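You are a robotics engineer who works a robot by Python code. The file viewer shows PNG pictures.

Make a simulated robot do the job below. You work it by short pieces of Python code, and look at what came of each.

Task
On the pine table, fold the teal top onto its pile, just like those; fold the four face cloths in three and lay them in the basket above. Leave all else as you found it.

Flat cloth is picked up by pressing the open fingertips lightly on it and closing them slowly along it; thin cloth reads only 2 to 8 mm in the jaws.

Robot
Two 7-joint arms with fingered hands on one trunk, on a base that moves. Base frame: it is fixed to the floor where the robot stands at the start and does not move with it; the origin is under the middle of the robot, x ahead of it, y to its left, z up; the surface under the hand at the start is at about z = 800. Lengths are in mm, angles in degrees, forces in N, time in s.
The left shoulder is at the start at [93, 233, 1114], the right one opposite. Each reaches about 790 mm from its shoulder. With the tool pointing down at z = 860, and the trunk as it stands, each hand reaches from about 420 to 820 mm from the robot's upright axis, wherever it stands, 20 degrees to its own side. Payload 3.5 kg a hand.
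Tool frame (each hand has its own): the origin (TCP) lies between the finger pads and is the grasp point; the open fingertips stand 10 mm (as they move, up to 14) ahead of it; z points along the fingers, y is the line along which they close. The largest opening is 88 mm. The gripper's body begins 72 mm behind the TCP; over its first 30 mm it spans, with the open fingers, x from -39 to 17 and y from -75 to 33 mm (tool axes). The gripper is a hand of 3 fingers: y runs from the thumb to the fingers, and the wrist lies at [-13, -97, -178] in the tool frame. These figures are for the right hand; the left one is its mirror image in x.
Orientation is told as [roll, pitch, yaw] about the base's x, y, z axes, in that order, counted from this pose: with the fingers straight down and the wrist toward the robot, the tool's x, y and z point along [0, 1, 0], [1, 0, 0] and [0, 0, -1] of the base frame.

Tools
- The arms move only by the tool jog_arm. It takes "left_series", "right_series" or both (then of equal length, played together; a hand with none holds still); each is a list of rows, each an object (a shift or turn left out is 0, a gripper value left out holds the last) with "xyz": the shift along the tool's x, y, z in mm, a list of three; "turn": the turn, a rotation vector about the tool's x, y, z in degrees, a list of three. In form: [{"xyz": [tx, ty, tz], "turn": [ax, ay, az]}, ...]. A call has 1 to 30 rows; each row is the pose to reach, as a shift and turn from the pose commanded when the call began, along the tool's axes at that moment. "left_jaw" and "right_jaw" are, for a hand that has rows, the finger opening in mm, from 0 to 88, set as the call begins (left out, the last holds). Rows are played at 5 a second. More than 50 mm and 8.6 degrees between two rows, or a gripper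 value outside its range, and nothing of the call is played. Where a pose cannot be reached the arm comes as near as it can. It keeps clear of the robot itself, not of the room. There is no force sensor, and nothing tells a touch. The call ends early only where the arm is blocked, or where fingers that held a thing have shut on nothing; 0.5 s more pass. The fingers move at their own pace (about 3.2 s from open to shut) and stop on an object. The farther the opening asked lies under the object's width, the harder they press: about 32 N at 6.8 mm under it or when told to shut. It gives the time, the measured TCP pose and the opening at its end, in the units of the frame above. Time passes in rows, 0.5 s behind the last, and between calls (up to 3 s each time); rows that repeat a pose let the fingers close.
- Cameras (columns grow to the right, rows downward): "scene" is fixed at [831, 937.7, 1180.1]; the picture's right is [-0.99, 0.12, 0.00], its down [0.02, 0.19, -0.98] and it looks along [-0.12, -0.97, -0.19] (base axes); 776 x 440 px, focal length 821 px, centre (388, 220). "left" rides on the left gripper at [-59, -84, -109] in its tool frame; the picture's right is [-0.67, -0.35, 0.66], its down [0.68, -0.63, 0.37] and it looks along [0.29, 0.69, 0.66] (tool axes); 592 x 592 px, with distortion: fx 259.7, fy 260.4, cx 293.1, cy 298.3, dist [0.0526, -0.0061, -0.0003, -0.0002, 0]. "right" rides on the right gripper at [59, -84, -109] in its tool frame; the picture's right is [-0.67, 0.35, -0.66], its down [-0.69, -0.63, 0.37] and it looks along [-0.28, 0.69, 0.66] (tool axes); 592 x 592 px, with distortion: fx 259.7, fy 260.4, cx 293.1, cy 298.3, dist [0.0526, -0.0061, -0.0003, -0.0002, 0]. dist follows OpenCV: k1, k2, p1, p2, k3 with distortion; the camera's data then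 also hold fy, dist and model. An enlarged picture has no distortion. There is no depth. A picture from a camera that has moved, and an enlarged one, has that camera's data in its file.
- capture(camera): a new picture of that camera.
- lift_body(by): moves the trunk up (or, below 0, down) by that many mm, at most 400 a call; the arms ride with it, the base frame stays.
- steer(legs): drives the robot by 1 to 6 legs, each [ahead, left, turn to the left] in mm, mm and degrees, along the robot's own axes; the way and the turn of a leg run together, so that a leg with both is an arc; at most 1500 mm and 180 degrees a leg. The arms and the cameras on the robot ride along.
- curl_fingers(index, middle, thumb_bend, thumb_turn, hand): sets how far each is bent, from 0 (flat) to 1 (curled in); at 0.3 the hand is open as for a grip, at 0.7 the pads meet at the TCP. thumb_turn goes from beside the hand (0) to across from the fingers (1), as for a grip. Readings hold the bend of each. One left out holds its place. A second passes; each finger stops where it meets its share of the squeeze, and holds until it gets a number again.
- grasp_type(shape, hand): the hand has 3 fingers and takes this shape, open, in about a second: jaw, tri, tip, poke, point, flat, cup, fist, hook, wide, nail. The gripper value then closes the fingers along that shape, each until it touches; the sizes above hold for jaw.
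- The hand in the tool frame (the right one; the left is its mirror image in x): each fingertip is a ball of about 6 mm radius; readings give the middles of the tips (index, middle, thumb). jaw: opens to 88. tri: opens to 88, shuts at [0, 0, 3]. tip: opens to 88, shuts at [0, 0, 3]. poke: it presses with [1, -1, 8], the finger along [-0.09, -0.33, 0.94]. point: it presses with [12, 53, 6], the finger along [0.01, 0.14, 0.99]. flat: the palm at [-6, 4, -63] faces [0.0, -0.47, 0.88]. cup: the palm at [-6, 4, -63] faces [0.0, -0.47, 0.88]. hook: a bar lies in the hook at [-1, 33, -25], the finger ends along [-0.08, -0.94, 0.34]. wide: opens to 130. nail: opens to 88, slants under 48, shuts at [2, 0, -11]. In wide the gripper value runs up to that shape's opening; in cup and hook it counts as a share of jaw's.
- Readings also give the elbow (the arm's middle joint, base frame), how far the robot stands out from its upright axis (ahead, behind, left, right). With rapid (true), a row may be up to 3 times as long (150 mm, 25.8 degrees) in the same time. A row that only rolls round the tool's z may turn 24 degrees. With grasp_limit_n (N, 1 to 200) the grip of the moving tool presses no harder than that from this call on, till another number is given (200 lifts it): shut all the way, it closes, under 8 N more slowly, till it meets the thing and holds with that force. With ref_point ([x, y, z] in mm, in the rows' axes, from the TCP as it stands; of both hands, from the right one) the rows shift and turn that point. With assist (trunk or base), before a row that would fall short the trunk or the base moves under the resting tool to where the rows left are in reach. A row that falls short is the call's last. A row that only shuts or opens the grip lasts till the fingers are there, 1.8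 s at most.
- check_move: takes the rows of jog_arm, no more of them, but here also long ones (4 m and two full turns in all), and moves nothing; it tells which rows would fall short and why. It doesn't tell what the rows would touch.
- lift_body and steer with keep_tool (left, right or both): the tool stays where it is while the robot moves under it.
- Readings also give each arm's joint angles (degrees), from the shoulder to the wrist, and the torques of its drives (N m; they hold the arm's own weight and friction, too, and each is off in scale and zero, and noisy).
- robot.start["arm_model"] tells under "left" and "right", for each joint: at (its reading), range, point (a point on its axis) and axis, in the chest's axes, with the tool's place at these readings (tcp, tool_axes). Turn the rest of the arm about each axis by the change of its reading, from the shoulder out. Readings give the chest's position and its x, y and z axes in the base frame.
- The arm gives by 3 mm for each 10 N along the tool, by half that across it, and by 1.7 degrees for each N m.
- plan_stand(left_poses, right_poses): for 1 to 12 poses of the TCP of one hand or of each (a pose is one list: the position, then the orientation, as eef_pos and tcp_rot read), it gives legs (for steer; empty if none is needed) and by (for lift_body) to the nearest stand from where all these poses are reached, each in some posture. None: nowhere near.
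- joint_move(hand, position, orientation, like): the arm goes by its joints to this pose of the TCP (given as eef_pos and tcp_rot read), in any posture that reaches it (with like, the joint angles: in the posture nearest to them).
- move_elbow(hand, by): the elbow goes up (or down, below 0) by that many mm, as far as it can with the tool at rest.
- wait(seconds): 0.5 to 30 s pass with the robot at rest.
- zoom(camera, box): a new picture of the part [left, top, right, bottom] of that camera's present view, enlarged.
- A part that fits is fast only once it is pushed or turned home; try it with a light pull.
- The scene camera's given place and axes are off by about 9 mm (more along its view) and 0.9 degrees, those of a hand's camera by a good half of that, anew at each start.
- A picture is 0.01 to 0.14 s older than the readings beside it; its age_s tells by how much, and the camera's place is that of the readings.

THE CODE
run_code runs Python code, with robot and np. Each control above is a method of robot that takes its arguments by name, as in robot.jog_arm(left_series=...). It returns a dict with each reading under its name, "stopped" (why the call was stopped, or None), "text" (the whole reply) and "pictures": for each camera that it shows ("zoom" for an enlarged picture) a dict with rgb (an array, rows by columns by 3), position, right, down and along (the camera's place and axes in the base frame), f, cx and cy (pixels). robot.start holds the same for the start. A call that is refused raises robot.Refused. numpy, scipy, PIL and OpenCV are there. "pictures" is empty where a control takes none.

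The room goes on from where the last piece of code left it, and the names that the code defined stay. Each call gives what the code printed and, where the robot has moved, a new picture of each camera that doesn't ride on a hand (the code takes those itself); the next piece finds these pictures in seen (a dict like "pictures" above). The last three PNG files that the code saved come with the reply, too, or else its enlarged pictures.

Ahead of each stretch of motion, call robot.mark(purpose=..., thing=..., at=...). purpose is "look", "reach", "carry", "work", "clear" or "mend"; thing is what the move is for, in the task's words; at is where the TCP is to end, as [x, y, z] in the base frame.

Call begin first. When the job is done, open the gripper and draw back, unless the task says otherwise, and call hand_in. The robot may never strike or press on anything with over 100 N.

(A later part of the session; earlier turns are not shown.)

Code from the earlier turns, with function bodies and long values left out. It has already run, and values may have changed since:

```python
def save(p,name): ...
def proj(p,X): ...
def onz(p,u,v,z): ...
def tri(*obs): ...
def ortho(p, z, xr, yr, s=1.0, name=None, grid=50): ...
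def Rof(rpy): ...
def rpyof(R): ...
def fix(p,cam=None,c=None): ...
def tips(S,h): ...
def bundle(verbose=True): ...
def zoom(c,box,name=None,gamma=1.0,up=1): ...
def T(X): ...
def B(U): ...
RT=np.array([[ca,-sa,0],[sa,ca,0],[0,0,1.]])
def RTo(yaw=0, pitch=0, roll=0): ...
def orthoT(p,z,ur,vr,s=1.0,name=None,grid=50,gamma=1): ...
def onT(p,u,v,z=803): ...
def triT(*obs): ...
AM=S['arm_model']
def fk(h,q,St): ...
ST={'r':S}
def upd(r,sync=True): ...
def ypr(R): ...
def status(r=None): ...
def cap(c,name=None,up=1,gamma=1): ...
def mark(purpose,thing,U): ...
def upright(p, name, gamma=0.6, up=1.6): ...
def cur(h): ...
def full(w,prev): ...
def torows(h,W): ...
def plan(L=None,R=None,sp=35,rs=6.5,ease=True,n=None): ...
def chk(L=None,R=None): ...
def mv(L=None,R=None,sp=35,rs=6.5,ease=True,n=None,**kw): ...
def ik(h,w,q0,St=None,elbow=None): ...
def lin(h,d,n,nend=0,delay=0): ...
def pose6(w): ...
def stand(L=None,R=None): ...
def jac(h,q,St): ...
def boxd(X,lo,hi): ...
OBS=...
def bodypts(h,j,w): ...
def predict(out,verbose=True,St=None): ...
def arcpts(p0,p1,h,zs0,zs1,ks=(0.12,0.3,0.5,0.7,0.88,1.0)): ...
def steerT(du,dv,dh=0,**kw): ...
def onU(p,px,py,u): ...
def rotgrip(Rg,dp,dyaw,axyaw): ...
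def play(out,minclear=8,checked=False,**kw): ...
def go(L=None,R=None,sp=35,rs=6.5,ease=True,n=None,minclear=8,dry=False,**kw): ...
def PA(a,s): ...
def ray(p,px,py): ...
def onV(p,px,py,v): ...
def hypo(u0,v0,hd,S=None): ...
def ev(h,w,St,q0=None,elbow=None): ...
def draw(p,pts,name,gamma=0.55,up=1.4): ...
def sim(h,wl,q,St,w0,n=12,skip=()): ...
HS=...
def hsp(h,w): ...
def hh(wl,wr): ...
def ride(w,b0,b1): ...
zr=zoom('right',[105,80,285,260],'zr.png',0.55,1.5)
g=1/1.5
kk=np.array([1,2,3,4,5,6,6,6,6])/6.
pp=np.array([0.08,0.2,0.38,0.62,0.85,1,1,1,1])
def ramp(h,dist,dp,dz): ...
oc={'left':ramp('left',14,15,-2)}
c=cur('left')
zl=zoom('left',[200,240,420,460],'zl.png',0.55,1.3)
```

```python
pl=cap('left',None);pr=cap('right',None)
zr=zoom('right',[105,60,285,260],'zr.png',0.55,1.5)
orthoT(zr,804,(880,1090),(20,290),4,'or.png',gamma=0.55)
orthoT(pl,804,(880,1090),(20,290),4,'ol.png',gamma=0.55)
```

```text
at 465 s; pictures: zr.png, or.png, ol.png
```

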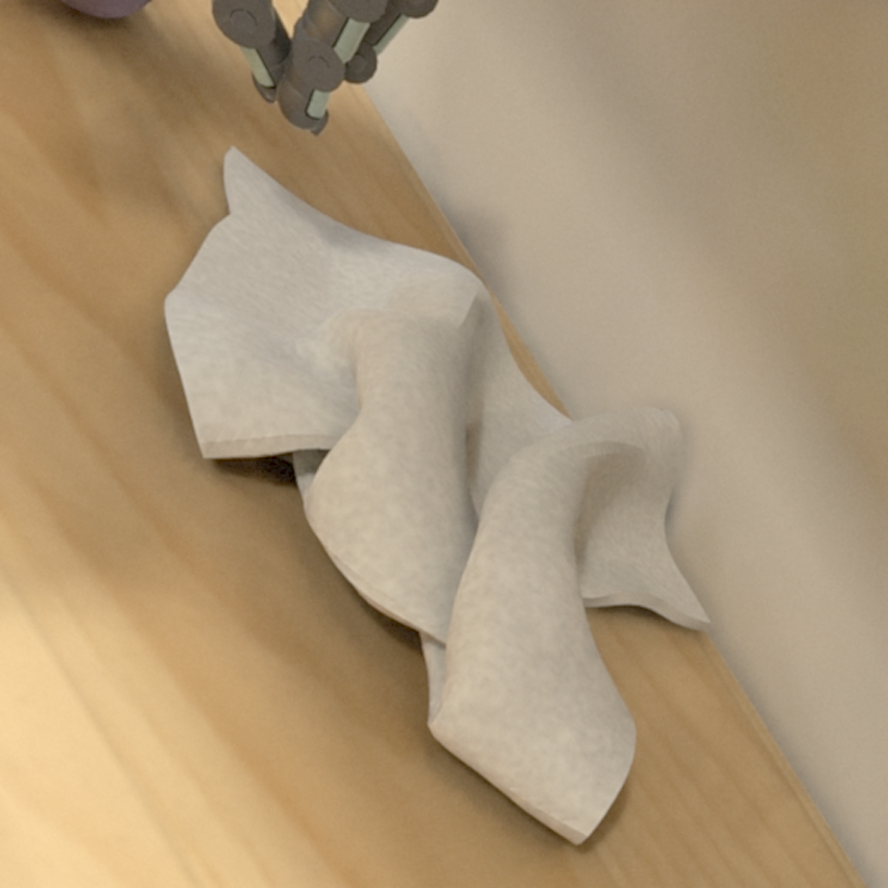

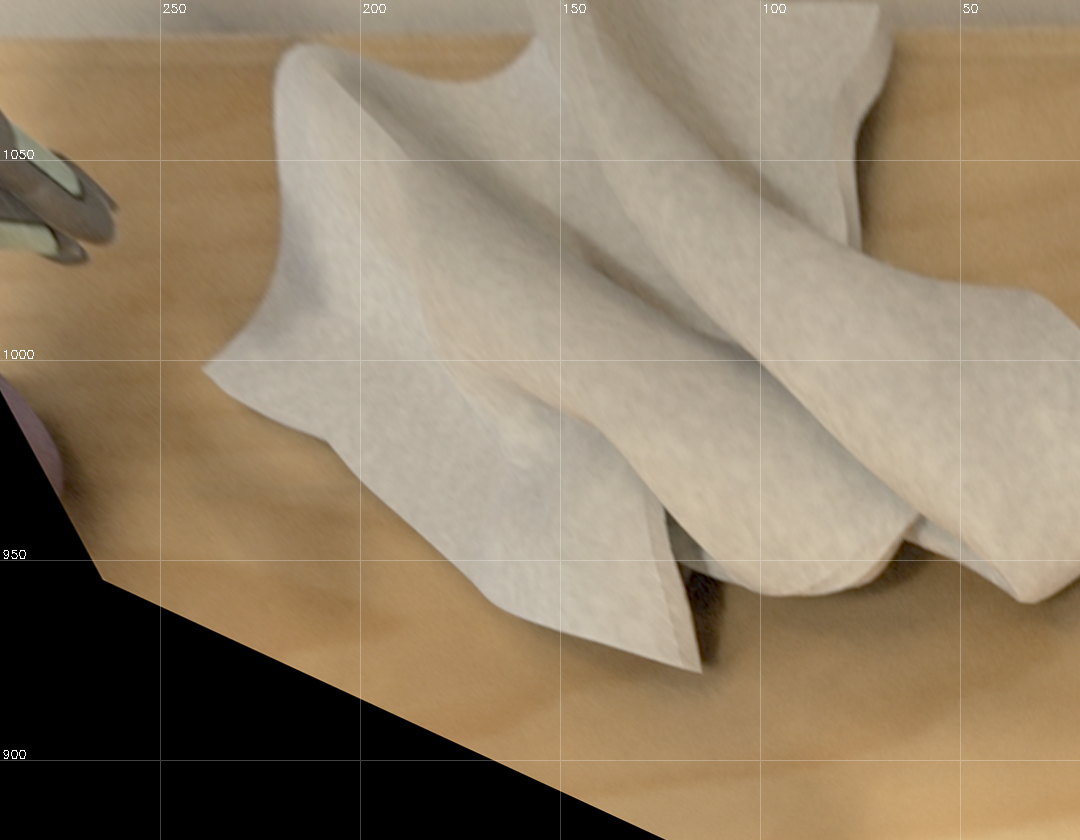

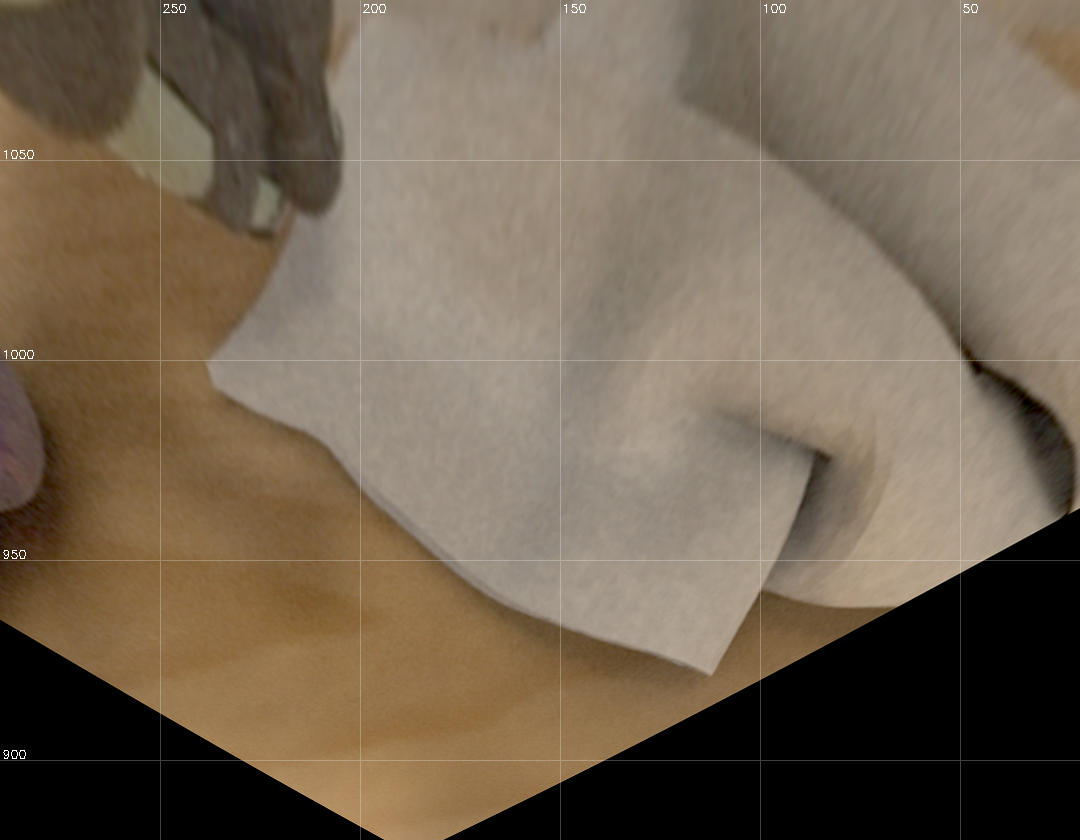

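```python
zg=zoom('scene',[160,280,260,350],None)
draw(zg,[(923,113,804),(938,165,804),(997,238,803),(956,-10,814),(940,35,804),(942,95,804)],'zg.png',0.6,1.6)
zl=zoom('left',[330,230,592,492],'zl.png',0.5,1.5)
```

```text
at 465 s; pictures: zg.png, zl.png
```

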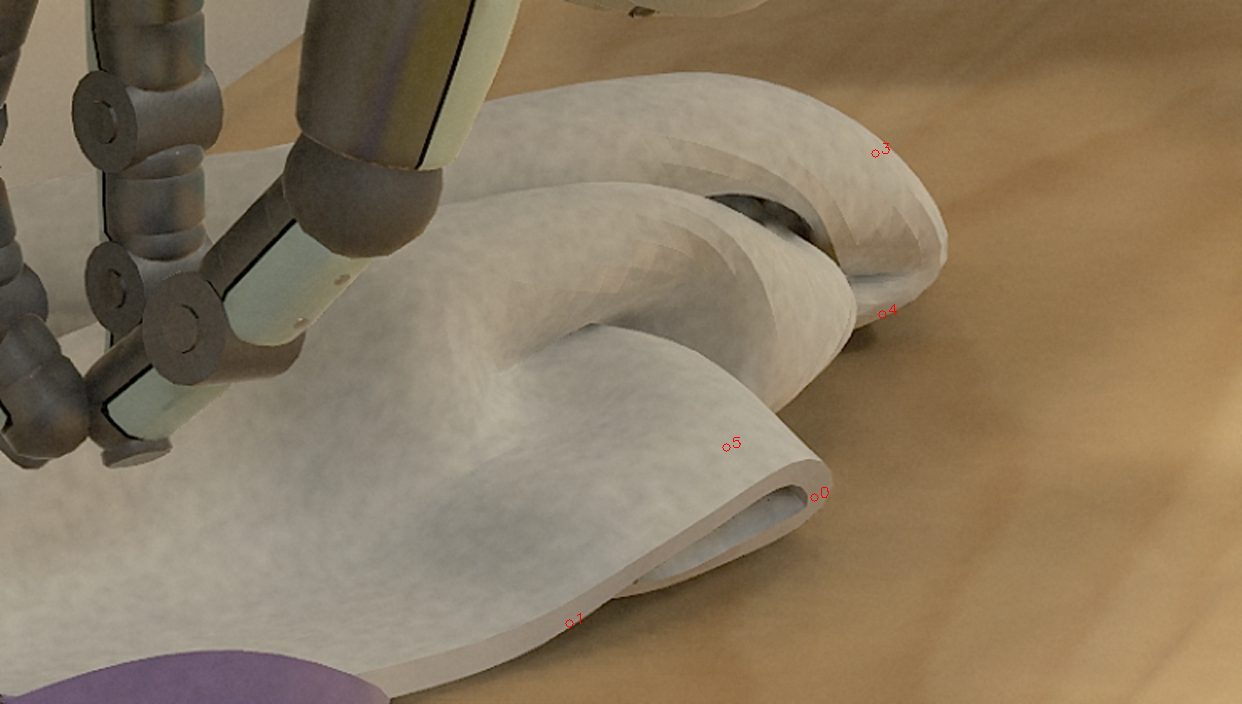

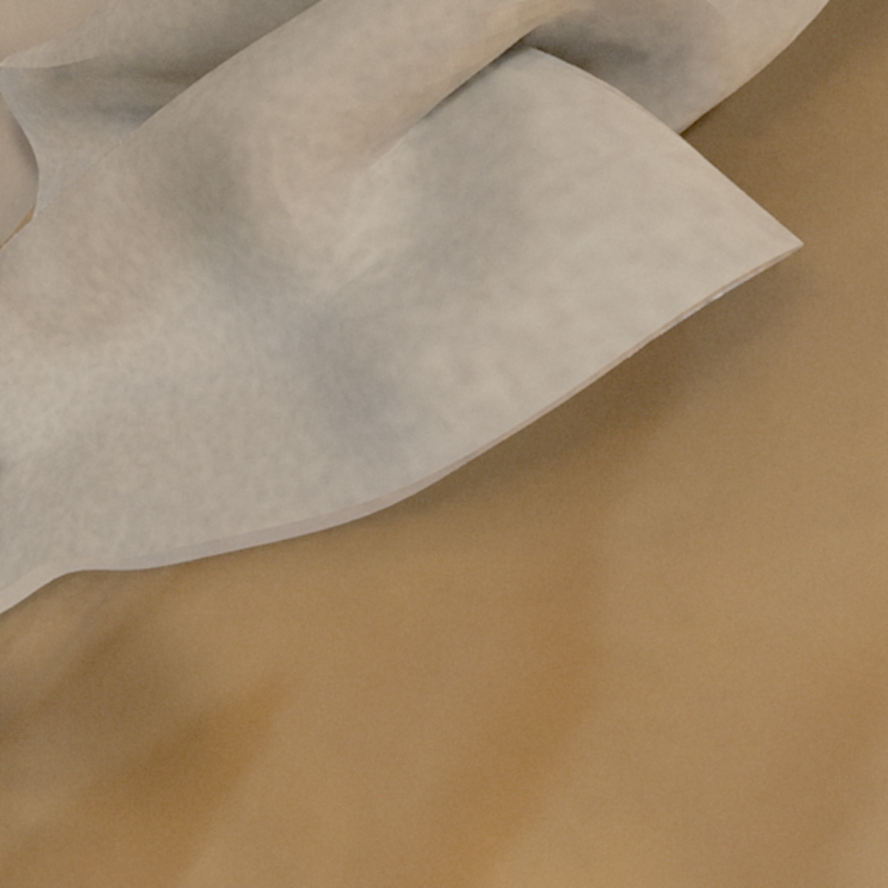

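```python
mark('mend','corner of the grey face cloth',[984,177,811])
r=go(L=[(982,190,846,-8,10,0),(984,177,832,-2,3,0),(984,177,810.5,-2,2,0)],sp=[8,8,8],rs=3,lj=45)
print([T(t).round(1) for t in tips(ST['r'],'left')])
r=play({'left':lin('left',[-8,0,-1,0,2],8,3)},lj=0,lim=18)
mark('carry','grey face cloth',[700,120,1150])
c=cur('left')
r=go(L=[(c[0]-20,c[1]-3,860,-2,8)],sp=14)
zl=zoom('left',[200,240,420,460],'zl.png',0.55,1.3)
zg=zoom('scene',[90,255,270,375],'zg.png',0.7,1.2)
```

```text
left clear {'shelf': 78, 'back': 53, 'table': 56, 'pink': 80, 'yellow': 41} end elbow [ 598.  231. 1012.] q [ 113   37 -105   29  123  -51   29] lim 27 err 0
t 467.5 stopped None base [153.3 -43.1] 0.0 chest [236.9 -44.4 988. ] bow 21.0 travel [-83.0, 371.0] out [880.0, 250.0, 350.0, 430.0]
  left [984.1 175.9 812.7] [-2.   2.  -0.1] w 44.7 elbow [ 593.9  236.  1018. ] q [ 113   39 -104   32  121  -51   30]
  right [ 830.1 -130.2  930.1] [21.7  8.1 -0.2] w 40.0 elbow [ 532.4 -403.5 1134. ] q [ 134   60 -102   94   97  -52   64]
[array([1011.6,  169.7,  810.1]), array([1012.4,  184.2,  810.3]), array([955.8, 176.9, 810.2])]
t 470.2 stopped None base [153.3 -43.1] 0.0 chest [236.1 -44.4 988.3] bow 20.9 travel [-83.0, 371.0] out [850.0, 250.0, 370.0, 430.0]
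  left [975.2 176.4 813.6] [-1.7  3.7 -0. ] w 0.0 elbow [ 587.7  255.  1040. ] q [ 117   43 -113   43  119  -44   37]
  right [ 829.8 -130.1  930.2] [21.7  8.1 -0.2] w 40.0 elbow [ 533.4 -403.3 1134. ] q [ 134   60 -102   94   97  -52   64]
left clear {'shelf': 63, 'back': 67, 'table': 65, 'pink': 96, 'yellow': 45} end elbow [ 570.  280. 1088.] q [ 126   50 -119   59  110  -39   49] lim 27 err 0
t 472.2 stopped None base [153.3 -43.1] 0.0 chest [237.7 -44.  988.1] bow 21.0 travel [-83.0, 371.0] out [830.0, 250.0, 400.0, 430.0]
  left [955.9 174.3 859.7] [-1.9  7.8 -0.2] w 0.0 elbow [ 566.3  284.3 1091. ] q [ 126   51 -118   61  108  -40   50]
  right [ 830.6 -129.7  930. ] [21.7  8.1 -0.2] w 40.0 elbow [ 532.4 -403.5 1134. ] q [ 134   60 -102   94   97  -52   64]
at 472 s; pictures: scene, zl.png, zg.png
```

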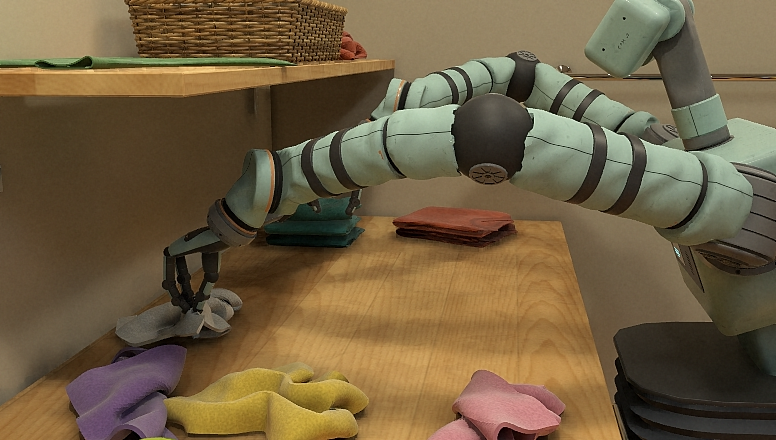

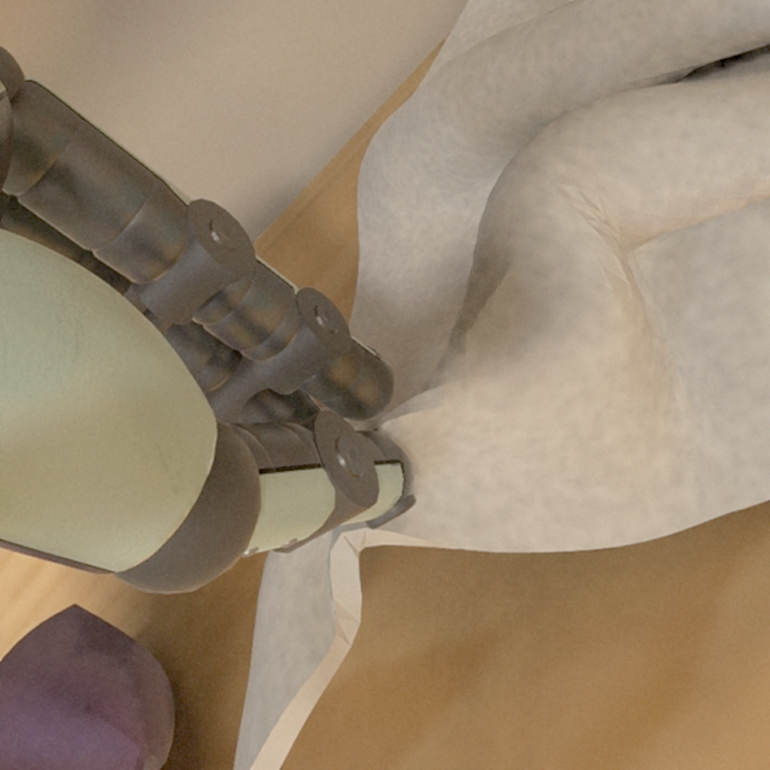

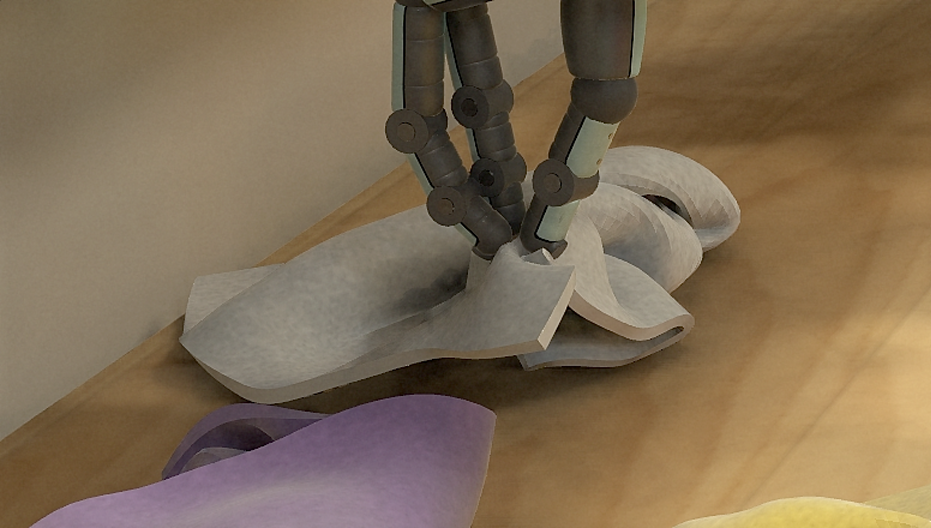

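```python
L=[(870,135,925,-2,12,0),(725,90,1005,-2,15,0)];R=[(760,-135,920,38,12,0),(680,-140,890,55,22,0)]
r=go(L=L,R=R,sp=30)
r=robot.lift_body(by=160);upd(r);status()
ps=cap('scene','s.png',1.6,0.8);pl=cap('left','l.png',1.3,0.7);pr=cap('right','r.png',1.3,0.7)
```

```text
left clear {'shelf': 45, 'back': 102, 'yellow': 85} end elbow [ 427.  332. 1235.] q [ 172   67 -131  121   93  -60  104] lim -1 err 0
right clear {'rail': 57, 'shelf': 71} end elbow [ 458. -515. 1087.] q [120  86 -97 129  79 -21  37] lim 14 err 0
t 475.6 stopped None base [153.3 -43.1] 0.0 chest [236.6 -44.4 987.9] bow 21.0 travel [-83.0, 371.0] out [600.0, 250.0, 480.0, 540.0]
  left [ 725.3   90.  1004.3] [-1.8 14.8  0. ] w 0.0 elbow [ 458.1  365.9 1182. ] q [ 152   75 -105  122   96  -79  105]
  right [ 680.6 -140.6  889.7] [54.9 22.2  0. ] w 40.0 elbow [ 454.4 -516.9 1087. ] q [120  87 -97 130  78 -22  38]
t 478.1 stopped None base [153.3 -43.1] 0.0 chest [ 165.5  -44.4 1167.1] bow 7.0 travel [-243.0, 211.0] out [600.0, 250.0, 470.0, 530.0]
  left [ 726.7   90.5 1163.3] [-1.8 15.2 -0.1] w 0.0 elbow [ 443.2  359.8 1303. ] q [111  65 -81 109  87 -83  98]
  right [ 681.4 -140.2 1047.8] [55.2 21.8 -0.2] w 40.0 elbow [ 424.8 -503.2 1202. ] q [ 82  71 -71 112  94 -31  16]
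at 479 s; pictures: scene, s.png, l.png, r.png
```

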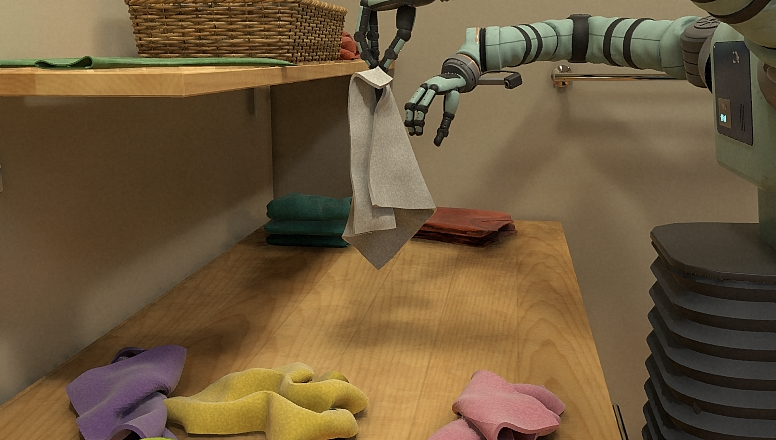

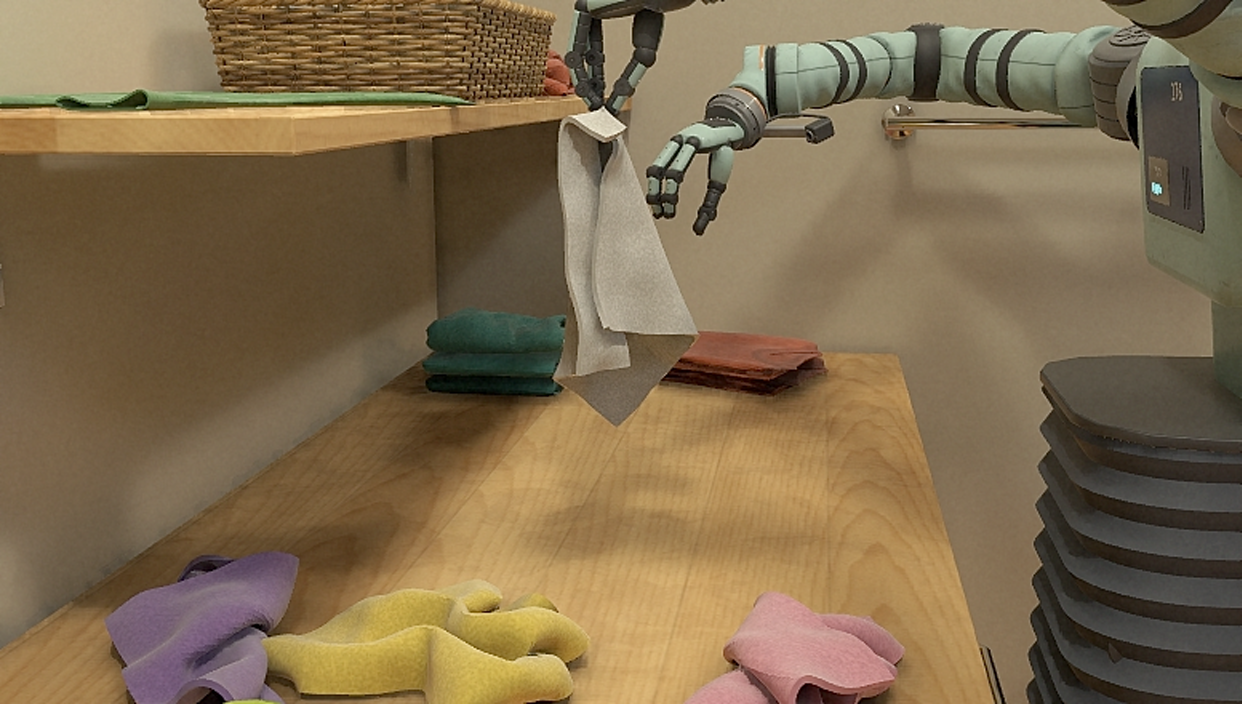

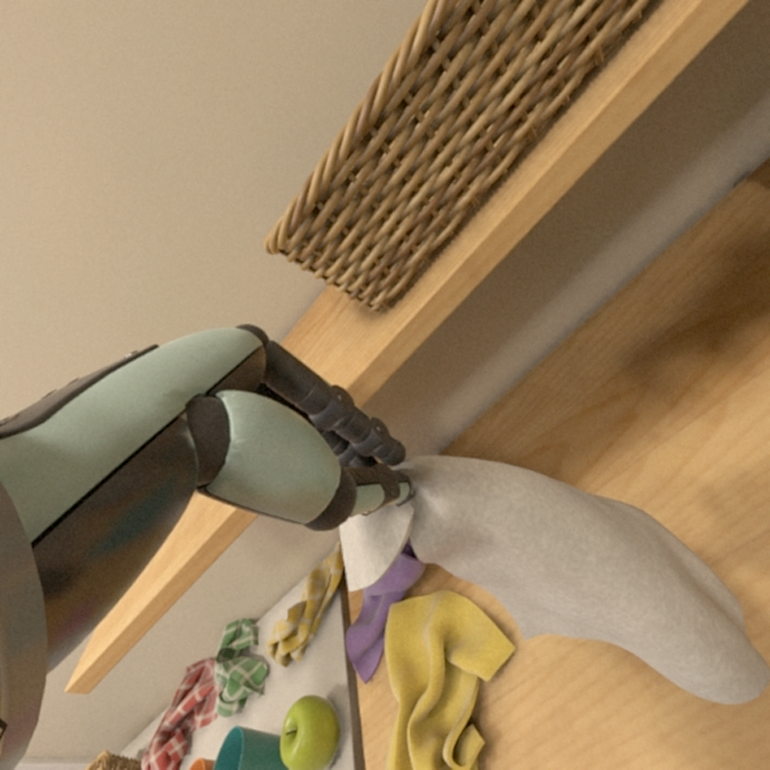

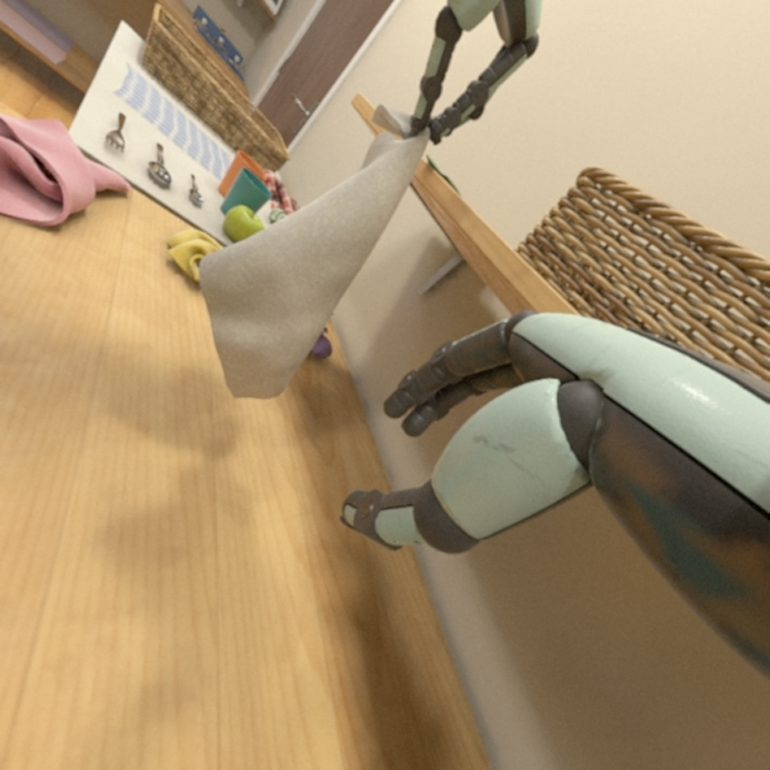

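```python
status()
import inspect
ps=cap('scene','s.png',1.6,0.8)
pl=cap('left','l.png',1.6,0.8)
pr=cap('right','r.png',1.6,0.8)
print(OBS)
```

```text
t 478.1 stopped None base [153.3 -43.1] 0.0 chest [ 165.5  -44.4 1167.1] bow 7.0 travel [-243.0, 211.0] out [600.0, 250.0, 470.0, 530.0]
  left [ 726.7   90.5 1163.3] [-1.8 15.2 -0.1] w 0.0 elbow [ 443.2  359.8 1303. ] q [111  65 -81 109  87 -83  98]
  right [ 681.4 -140.2 1047.8] [55.2 21.8 -0.2] w 40.0 elbow [ 424.8 -503.2 1202. ] q [ 82  71 -71 112  94 -31  16]
{'wall': ([-2000, -900, 0], [1200, -715, 2500]), 'rail': ([-300, -720, 1112], [465, -640, 1140]), 'shelf': ([820, -720, 1141], [1090, 485, 1160]), 'back': ([1085, -900, 0], [1300, 3000, 2500]), 'table': ([430, -720, 700], [1090, 492, 800]), 'pink': ([490, 250, 800], [640, 480, 862]), 'yellow': ([700, 230, 800], [920, 440, 858]), 'rust': ([540, -680, 800], [700, -430, 848]), 'rust2': ([700, -680, 800], [800, -470, 848]), 'teal': ([845, -555, 800], [1030, -378, 902])}
at 483 s; pictures: s.png, l.png, r.png
```

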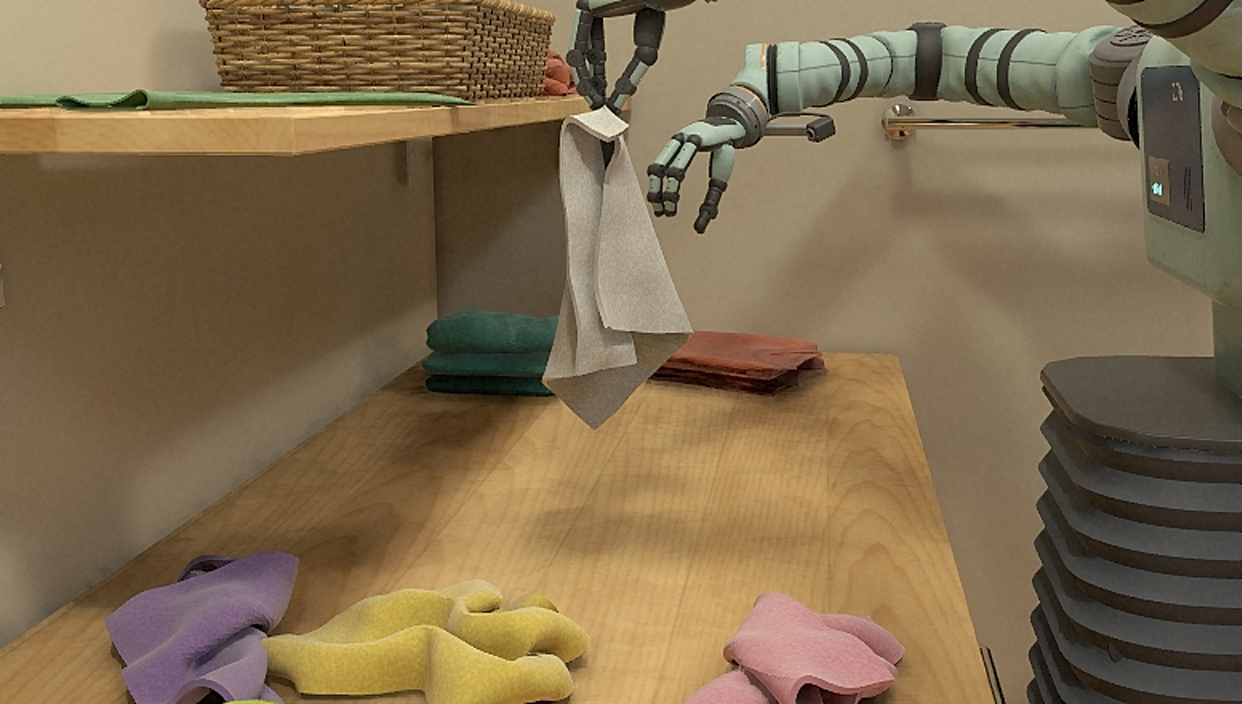

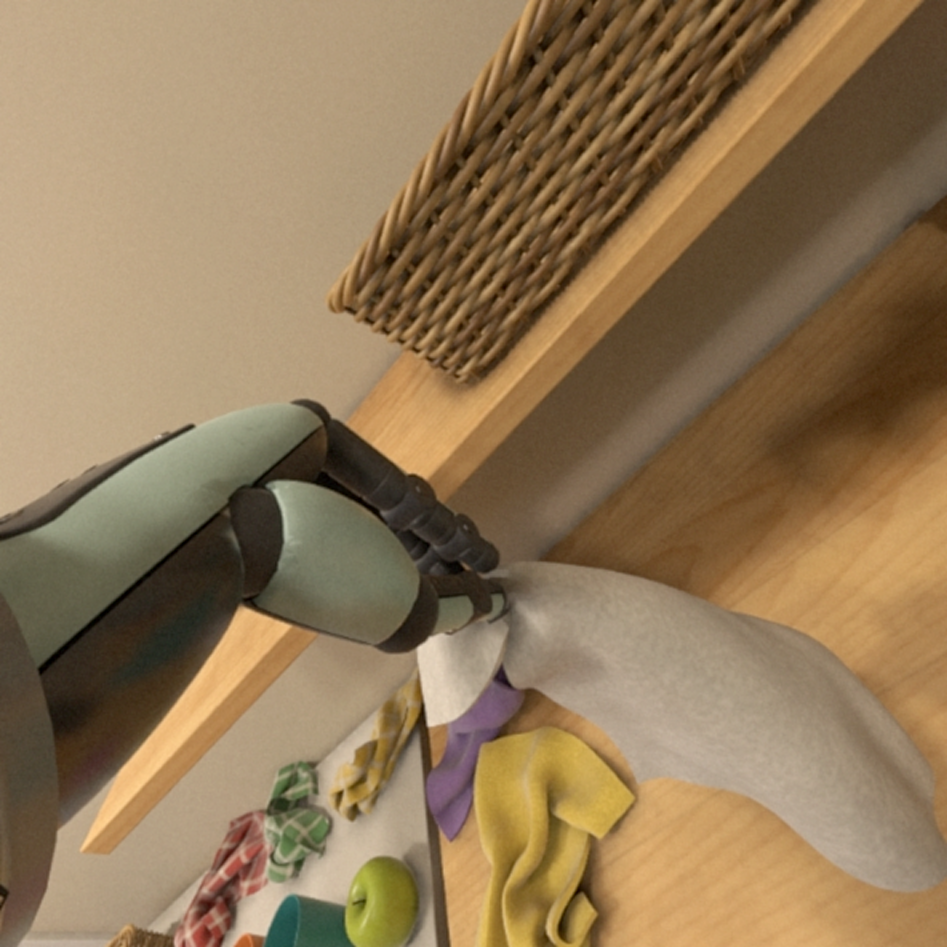

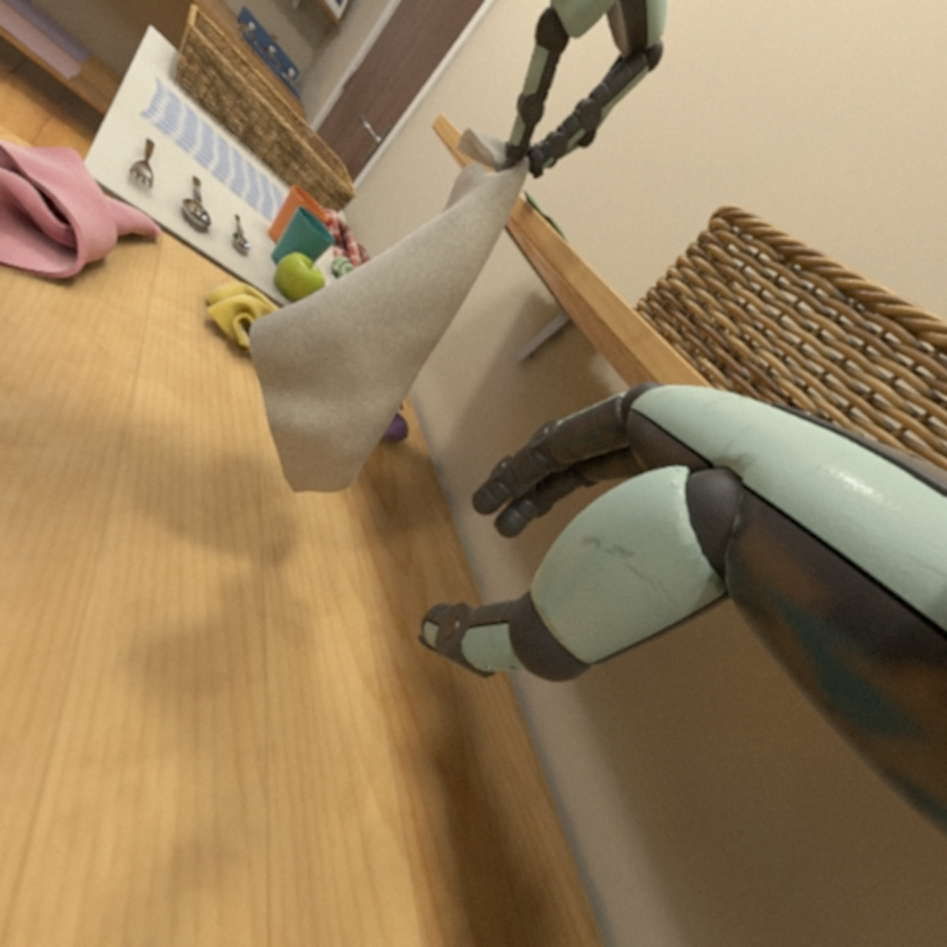

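```python
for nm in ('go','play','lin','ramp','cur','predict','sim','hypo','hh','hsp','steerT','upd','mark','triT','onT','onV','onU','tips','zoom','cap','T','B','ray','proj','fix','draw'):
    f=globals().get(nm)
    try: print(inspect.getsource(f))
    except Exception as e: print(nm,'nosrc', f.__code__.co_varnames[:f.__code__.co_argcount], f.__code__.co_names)
z1=zoom('scene',[300,50,480,290],'z1.png',0.8,1.5)
z2=zoom('scene',[110,0,380,100],'z2.png',0.8,1.5)
```

```text
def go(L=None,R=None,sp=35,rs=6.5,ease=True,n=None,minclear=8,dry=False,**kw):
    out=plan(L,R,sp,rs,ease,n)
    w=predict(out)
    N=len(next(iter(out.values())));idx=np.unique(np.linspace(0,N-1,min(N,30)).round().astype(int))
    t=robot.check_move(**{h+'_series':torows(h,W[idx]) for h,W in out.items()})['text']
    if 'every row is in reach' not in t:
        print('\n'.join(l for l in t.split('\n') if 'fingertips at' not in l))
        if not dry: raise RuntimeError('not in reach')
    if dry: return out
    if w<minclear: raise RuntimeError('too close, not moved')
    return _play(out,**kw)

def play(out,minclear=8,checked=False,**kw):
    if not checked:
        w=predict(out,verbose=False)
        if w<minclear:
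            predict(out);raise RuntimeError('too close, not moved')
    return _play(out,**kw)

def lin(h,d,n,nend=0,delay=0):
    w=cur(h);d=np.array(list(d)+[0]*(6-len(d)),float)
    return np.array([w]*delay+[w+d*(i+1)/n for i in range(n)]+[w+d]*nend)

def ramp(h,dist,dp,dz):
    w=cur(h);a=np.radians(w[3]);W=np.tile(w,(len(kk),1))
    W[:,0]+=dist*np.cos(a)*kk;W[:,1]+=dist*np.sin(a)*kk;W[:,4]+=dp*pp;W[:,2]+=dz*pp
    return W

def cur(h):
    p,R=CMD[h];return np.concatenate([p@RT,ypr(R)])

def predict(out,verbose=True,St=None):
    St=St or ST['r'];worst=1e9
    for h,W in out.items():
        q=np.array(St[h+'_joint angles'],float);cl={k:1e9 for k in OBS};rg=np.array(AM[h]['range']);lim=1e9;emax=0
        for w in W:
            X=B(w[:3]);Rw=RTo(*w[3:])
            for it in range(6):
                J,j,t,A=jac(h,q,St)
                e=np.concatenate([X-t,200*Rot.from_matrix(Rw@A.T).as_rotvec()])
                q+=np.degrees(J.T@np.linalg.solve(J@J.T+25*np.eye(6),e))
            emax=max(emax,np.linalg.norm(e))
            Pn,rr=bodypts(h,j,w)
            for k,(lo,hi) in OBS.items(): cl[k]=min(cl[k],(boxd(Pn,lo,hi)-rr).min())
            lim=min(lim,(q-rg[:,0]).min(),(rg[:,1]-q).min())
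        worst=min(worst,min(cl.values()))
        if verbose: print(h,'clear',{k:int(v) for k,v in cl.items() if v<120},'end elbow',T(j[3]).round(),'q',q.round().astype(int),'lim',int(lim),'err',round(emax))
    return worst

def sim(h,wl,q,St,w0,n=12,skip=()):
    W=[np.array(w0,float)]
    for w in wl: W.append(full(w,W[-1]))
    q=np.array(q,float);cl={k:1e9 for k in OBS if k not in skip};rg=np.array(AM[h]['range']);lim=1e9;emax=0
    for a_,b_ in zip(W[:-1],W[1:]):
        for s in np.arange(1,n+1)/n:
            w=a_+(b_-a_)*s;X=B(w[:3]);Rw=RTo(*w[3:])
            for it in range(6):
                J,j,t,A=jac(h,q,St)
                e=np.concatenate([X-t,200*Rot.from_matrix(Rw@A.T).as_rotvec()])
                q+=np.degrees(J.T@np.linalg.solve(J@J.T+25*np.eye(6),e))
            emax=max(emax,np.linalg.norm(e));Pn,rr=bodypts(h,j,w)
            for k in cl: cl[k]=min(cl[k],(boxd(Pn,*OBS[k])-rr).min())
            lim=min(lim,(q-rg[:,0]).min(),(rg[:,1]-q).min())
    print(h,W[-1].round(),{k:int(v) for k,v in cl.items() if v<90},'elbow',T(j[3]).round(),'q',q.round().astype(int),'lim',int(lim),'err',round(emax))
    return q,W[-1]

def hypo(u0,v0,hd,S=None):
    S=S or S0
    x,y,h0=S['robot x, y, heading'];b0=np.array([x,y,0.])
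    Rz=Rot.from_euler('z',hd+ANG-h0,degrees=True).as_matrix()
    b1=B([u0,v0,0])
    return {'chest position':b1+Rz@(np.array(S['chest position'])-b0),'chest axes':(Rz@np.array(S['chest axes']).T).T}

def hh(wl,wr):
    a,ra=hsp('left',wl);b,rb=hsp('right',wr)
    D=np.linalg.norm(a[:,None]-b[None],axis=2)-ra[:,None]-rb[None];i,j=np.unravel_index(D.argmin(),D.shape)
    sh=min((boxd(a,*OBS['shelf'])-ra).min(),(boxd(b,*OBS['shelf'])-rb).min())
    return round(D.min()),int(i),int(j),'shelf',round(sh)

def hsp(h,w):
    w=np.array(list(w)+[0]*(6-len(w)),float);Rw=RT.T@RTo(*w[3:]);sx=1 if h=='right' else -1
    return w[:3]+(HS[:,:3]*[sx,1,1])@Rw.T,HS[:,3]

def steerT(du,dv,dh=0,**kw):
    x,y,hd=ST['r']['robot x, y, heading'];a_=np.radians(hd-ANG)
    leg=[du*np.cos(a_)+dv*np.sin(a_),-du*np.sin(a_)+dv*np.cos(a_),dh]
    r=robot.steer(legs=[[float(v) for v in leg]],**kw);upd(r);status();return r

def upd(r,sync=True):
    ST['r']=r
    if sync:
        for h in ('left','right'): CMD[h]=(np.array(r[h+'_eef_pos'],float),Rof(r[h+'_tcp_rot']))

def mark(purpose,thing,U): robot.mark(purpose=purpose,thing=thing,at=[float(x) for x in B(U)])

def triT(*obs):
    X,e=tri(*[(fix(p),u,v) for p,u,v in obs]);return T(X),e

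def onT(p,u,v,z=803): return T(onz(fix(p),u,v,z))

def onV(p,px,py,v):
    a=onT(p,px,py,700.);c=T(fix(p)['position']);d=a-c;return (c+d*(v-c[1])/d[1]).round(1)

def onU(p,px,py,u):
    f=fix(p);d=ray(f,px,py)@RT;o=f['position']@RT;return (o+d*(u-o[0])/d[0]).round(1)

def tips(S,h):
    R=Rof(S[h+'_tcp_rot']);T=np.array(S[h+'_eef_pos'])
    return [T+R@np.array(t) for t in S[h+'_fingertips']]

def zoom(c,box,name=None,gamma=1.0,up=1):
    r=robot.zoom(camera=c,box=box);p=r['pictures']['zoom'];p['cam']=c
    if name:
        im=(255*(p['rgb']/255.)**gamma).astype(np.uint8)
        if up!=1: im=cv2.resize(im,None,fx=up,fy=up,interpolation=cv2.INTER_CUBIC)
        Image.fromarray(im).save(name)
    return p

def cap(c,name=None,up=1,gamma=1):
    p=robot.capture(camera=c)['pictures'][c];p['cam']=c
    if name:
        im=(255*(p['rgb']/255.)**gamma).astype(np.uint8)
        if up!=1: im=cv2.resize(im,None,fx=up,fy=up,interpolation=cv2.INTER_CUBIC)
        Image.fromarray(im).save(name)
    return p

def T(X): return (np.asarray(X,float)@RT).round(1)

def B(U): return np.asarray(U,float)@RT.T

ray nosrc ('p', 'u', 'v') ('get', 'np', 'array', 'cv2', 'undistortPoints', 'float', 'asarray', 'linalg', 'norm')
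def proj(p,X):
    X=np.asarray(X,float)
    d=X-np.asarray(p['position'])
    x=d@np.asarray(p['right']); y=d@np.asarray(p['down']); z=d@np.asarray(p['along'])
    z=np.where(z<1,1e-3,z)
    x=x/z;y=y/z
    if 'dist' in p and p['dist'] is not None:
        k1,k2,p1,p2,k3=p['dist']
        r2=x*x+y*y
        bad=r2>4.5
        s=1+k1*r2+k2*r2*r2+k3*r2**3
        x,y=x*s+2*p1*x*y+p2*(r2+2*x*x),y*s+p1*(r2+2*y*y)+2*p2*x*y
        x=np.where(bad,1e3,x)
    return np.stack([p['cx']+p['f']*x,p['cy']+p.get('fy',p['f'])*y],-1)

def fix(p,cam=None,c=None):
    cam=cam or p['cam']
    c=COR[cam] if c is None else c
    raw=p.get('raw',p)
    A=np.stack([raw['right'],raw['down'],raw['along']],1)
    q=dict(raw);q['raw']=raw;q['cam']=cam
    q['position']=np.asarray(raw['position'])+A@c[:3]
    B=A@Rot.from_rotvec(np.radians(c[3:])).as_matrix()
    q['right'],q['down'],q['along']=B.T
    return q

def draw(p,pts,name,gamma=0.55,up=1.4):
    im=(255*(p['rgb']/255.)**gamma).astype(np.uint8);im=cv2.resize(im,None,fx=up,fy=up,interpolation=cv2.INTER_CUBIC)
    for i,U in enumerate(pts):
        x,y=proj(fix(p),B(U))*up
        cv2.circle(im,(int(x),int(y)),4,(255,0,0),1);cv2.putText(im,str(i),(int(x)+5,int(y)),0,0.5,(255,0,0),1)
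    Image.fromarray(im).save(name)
at 483 s; pictures: z1.png, z2.png
```

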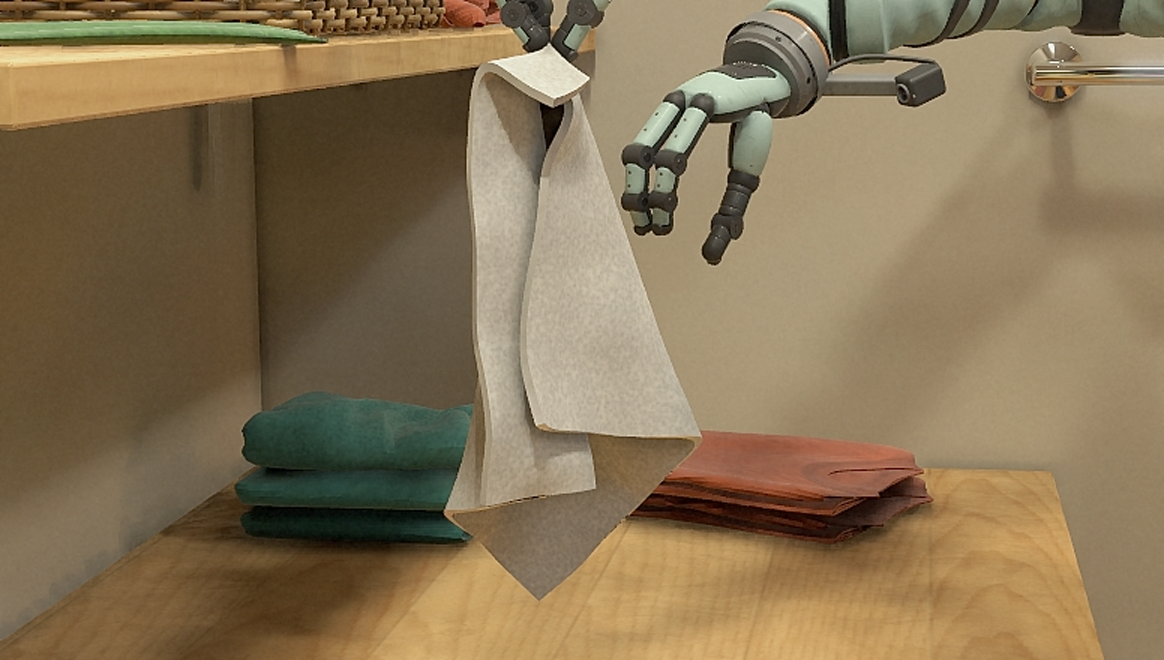

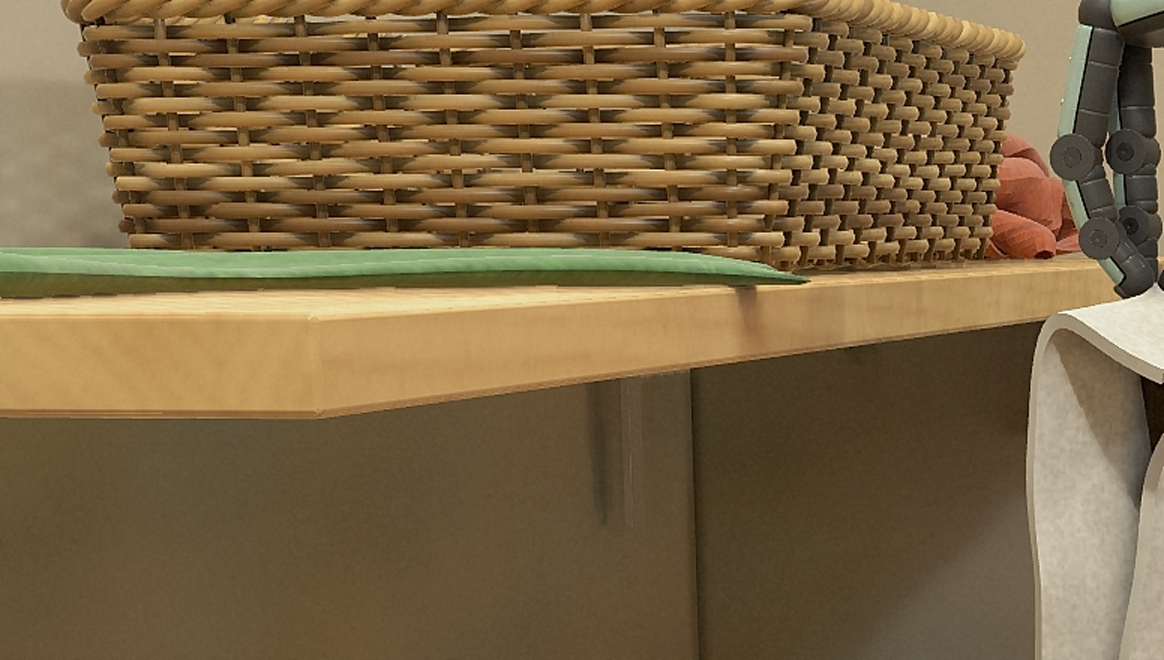

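```python
print('rim FL',triT((pl,208,188),(pr,452,132)), triT((pl,208,188),(z2,805/1.5,3/1.5)),triT((pr,452,132),(z2,805/1.5,3/1.5)))
print('bot FL',triT((pl,470/1.6,380/1.6),(z2,790/1.5,266/1.5)))
print('rim FR',onU(z2,1024/1.5,40/1.5,835),onU(z2,1024/1.5,40/1.5,850),'bot FR',onU(z2,988/1.5,256/1.5,850),onU(z2,988/1.5,256/1.5,865))
for v in (-20,0,20,40): print('rim BL',onV(z2,62/1.5,5/1.5,v),'bot BL',onV(z2,130/1.5,248/1.5,v))
print('cloth bottom',triT((z1,540/1.5,600/1.5),(pr,295/1.6,490/1.6)))
print('near fold',triT((z1,700/1.5,438/1.5),(pr,252/1.6,325/1.6)))
print('far fold',triT((z1,445/1.5,512/1.5),(pr,345/1.6,488/1.6)))
print('tab',triT((z1,553/1.5,105/1.5),(pr,460/1.6,145/1.6)),triT((z1,553/1.5,105/1.5),(pl,428/1.6,725/1.6)))
for v in (90,110,130,150): print(v,'near corner',onV(z1,538/1.5,428/1.5,v),'far corner',onV(z1,595/1.5,489/1.5,v))
print(T(fix(ps)['position']))
print(kk,pp); print(HS)
```

```text
rim FL (array([ 845.6,   66.3, 1247.9]), [0.8, 0.8]) (array([ 832.2,   64.5, 1243.9]), [3.5, 3.5]) (array([ 834.2,   54.7, 1242. ]), [1.1, 1.1])
bot FL (array([ 843. ,   51. , 1165.1]), [2.9, 2.9])
rim FR [ 835.  -286.1 1246.1] [ 850.  -361.2 1249.8] bot FR [ 850.  -284.2 1162. ] [ 865.  -355.4 1161.2]
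rim BL [1110.3  -20.  1246.3] bot BL [1091.1  -20.  1166.4]
rim BL [1100.6    0.  1245.1] bot BL [1081.8    0.  1166.6]
rim BL [1090.9   20.  1243.9] bot BL [1072.4   20.  1166.8]
rim BL [1081.3   40.  1242.7] bot BL [1063.1   40.  1167. ]
cloth bottom (array([735.9,  33.1, 877.8]), [1.0, 1.0])
near fold (array([650.6,  69.9, 971.4]), [0.0, 0.0])
far fold (array([776. ,  28.4, 911.8]), [12.7, 12.7])
tab (array([ 709.9,  147.7, 1134. ]), [1.1, 1.1]) (array([ 709.8,  151.4, 1133.5]), [0.7, 0.7])
90 near corner [726.4  90.  977.7] far corner [698.8  90.  948.8]
110 near corner [723.  110.  981.5] far corner [695.9 110.  953.2]
130 near corner [719.7 130.  985.3] far corner [693.1 130.  957.6]
150 near corner [716.3 150.  989.2] far corner [690.3 150.  961.9]
[ 551.1 1136.1 1177.7]
[0.16666667 0.33333333 0.5        0.66666667 0.83333333 1.
 1.         1.         1.        ] [0.08 0.2  0.38 0.62 0.85 1.   1.   1.   1.  ]
[[   6.    6.    2.    6.]
 [   6.   16.  -14.    8.]
 [   7.   25.  -38.   10.]
 [   8.   22.  -60.   11.]
 [   8.    8.  -82.   13.]
 [  -9.    6.    2.    6.]
 [ -10.   16.  -14.    8.]
 [ -12.   25.  -38.   10.]
 [ -15.   22.  -60.   11.]
 [ -15.    8.  -82.   13.]
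 [   0.   -5.    0.    6.]
 [   0.  -20.  -16.    9.]
 [   0.  -35.  -42.   11.]
 [   0.  -40.  -70.   16.]
 [  -5.  -15.  -95.   26.]
 [ -10.  -58. -120.   36.]
 [ -13.  -97. -178.   48.]
 [  62.  -90. -116.   19.]
 [  35.  -78. -125.   10.]]
at 483 s; pictures: none, as the robot has not moved
```

```python
OBS['basket']=([832,-295,1160],[1080,66,1250])
print(AM['left']['range'])
print((RT.T@RTo(0,0,20)).round(2))
for h in('left','right'):
    J,j,t,A=jac(h,np.array(ST['r'][h+'_joint angles'],float),ST['r']);print(h,[T(x) for x in j])
Lw=[(765,70,1110,-78,5,0),(715,68,1066,-80,5,0),(640,68,1010,-80,5,0),(570,68,935,-80,5,0),(520,68,885,-80,5,0)]
Rw=[(690,-170,1040,60,18,0),(690,-160,1020,65,14,0),(690,-150,1000,70,10,0),(690,-130,980,75,6,0),(690,-110,960,80,2,0)]
out=go(L=Lw,R=Rw,dry=True)
for a,b in zip(Lw,Rw): print(hh(a,b))
print(hh(Lw[-1],(680,40,811,90,0,0)))
q,w=sim('right',Rw+[(680,40,811,95,0,0)],ST['r']['right_joint angles'],ST['r'],cur('right'))
```

```text
[[-66.0, 170.0], [-23.0, 147.0], [-147.0, 147.0], [2.0, 144.0], [-164.0, 164.0], [-164.0, 164.0], [-172.0, 172.0]]
[[-0.    1.    0.  ]
 [ 0.94  0.    0.34]
 [ 0.34  0.   -0.94]]
left [array([ 201.8,  129.8, 1163.2]), array([ 223.5,  189.2, 1186.6]), array([ 284.1,  247. , 1220.2]), array([ 444.4,  360.5, 1302.2]), array([ 505.4,  287.2, 1313.1]), array([ 583.2,  109.1, 1311.9]), array([ 626.8,  107.6, 1278.3])]
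right [array([ 201.6, -216.3, 1163.5]), array([ 223.1, -278.6, 1177.3]), array([ 276.9, -350.8, 1185.1]), array([ 425.5, -502. , 1201.8]), array([ 497.7, -439.2, 1195.7]), array([ 598.6, -273.8, 1179.1]), array([ 625.6, -235.3, 1150.6])]
left clear {'shelf': 35, 'basket': 40} end elbow [ 395.  435. 1116.] q [ 58  69 -68 127  93 -44  -3] lim 17 err 0
right clear {'rail': 71, 'shelf': 87, 'basket': 101} end elbow [ 489. -422. 1161.] q [ 82  50 -72  86 126 -60 -20] lim 32 err 0
(206, 2, 2, 'shelf', 28)
(175, 2, 2, 'shelf', 73)
(163, 7, 2, 'shelf', 113)
(172, 8, 2, 'shelf', 99)
(190, 8, 2, 'shelf', 87)
(100, 7, 17, 'shelf', 150)
right [680.  40. 811.  95.   0.   0.] {'rail': 74, 'shelf': 86, 'table': 56} elbow [ 503. -249. 1067.] q [ 76  13 -74  48 123 -61 -43] lim 33 err 0
at 483 s; pictures: scene
```

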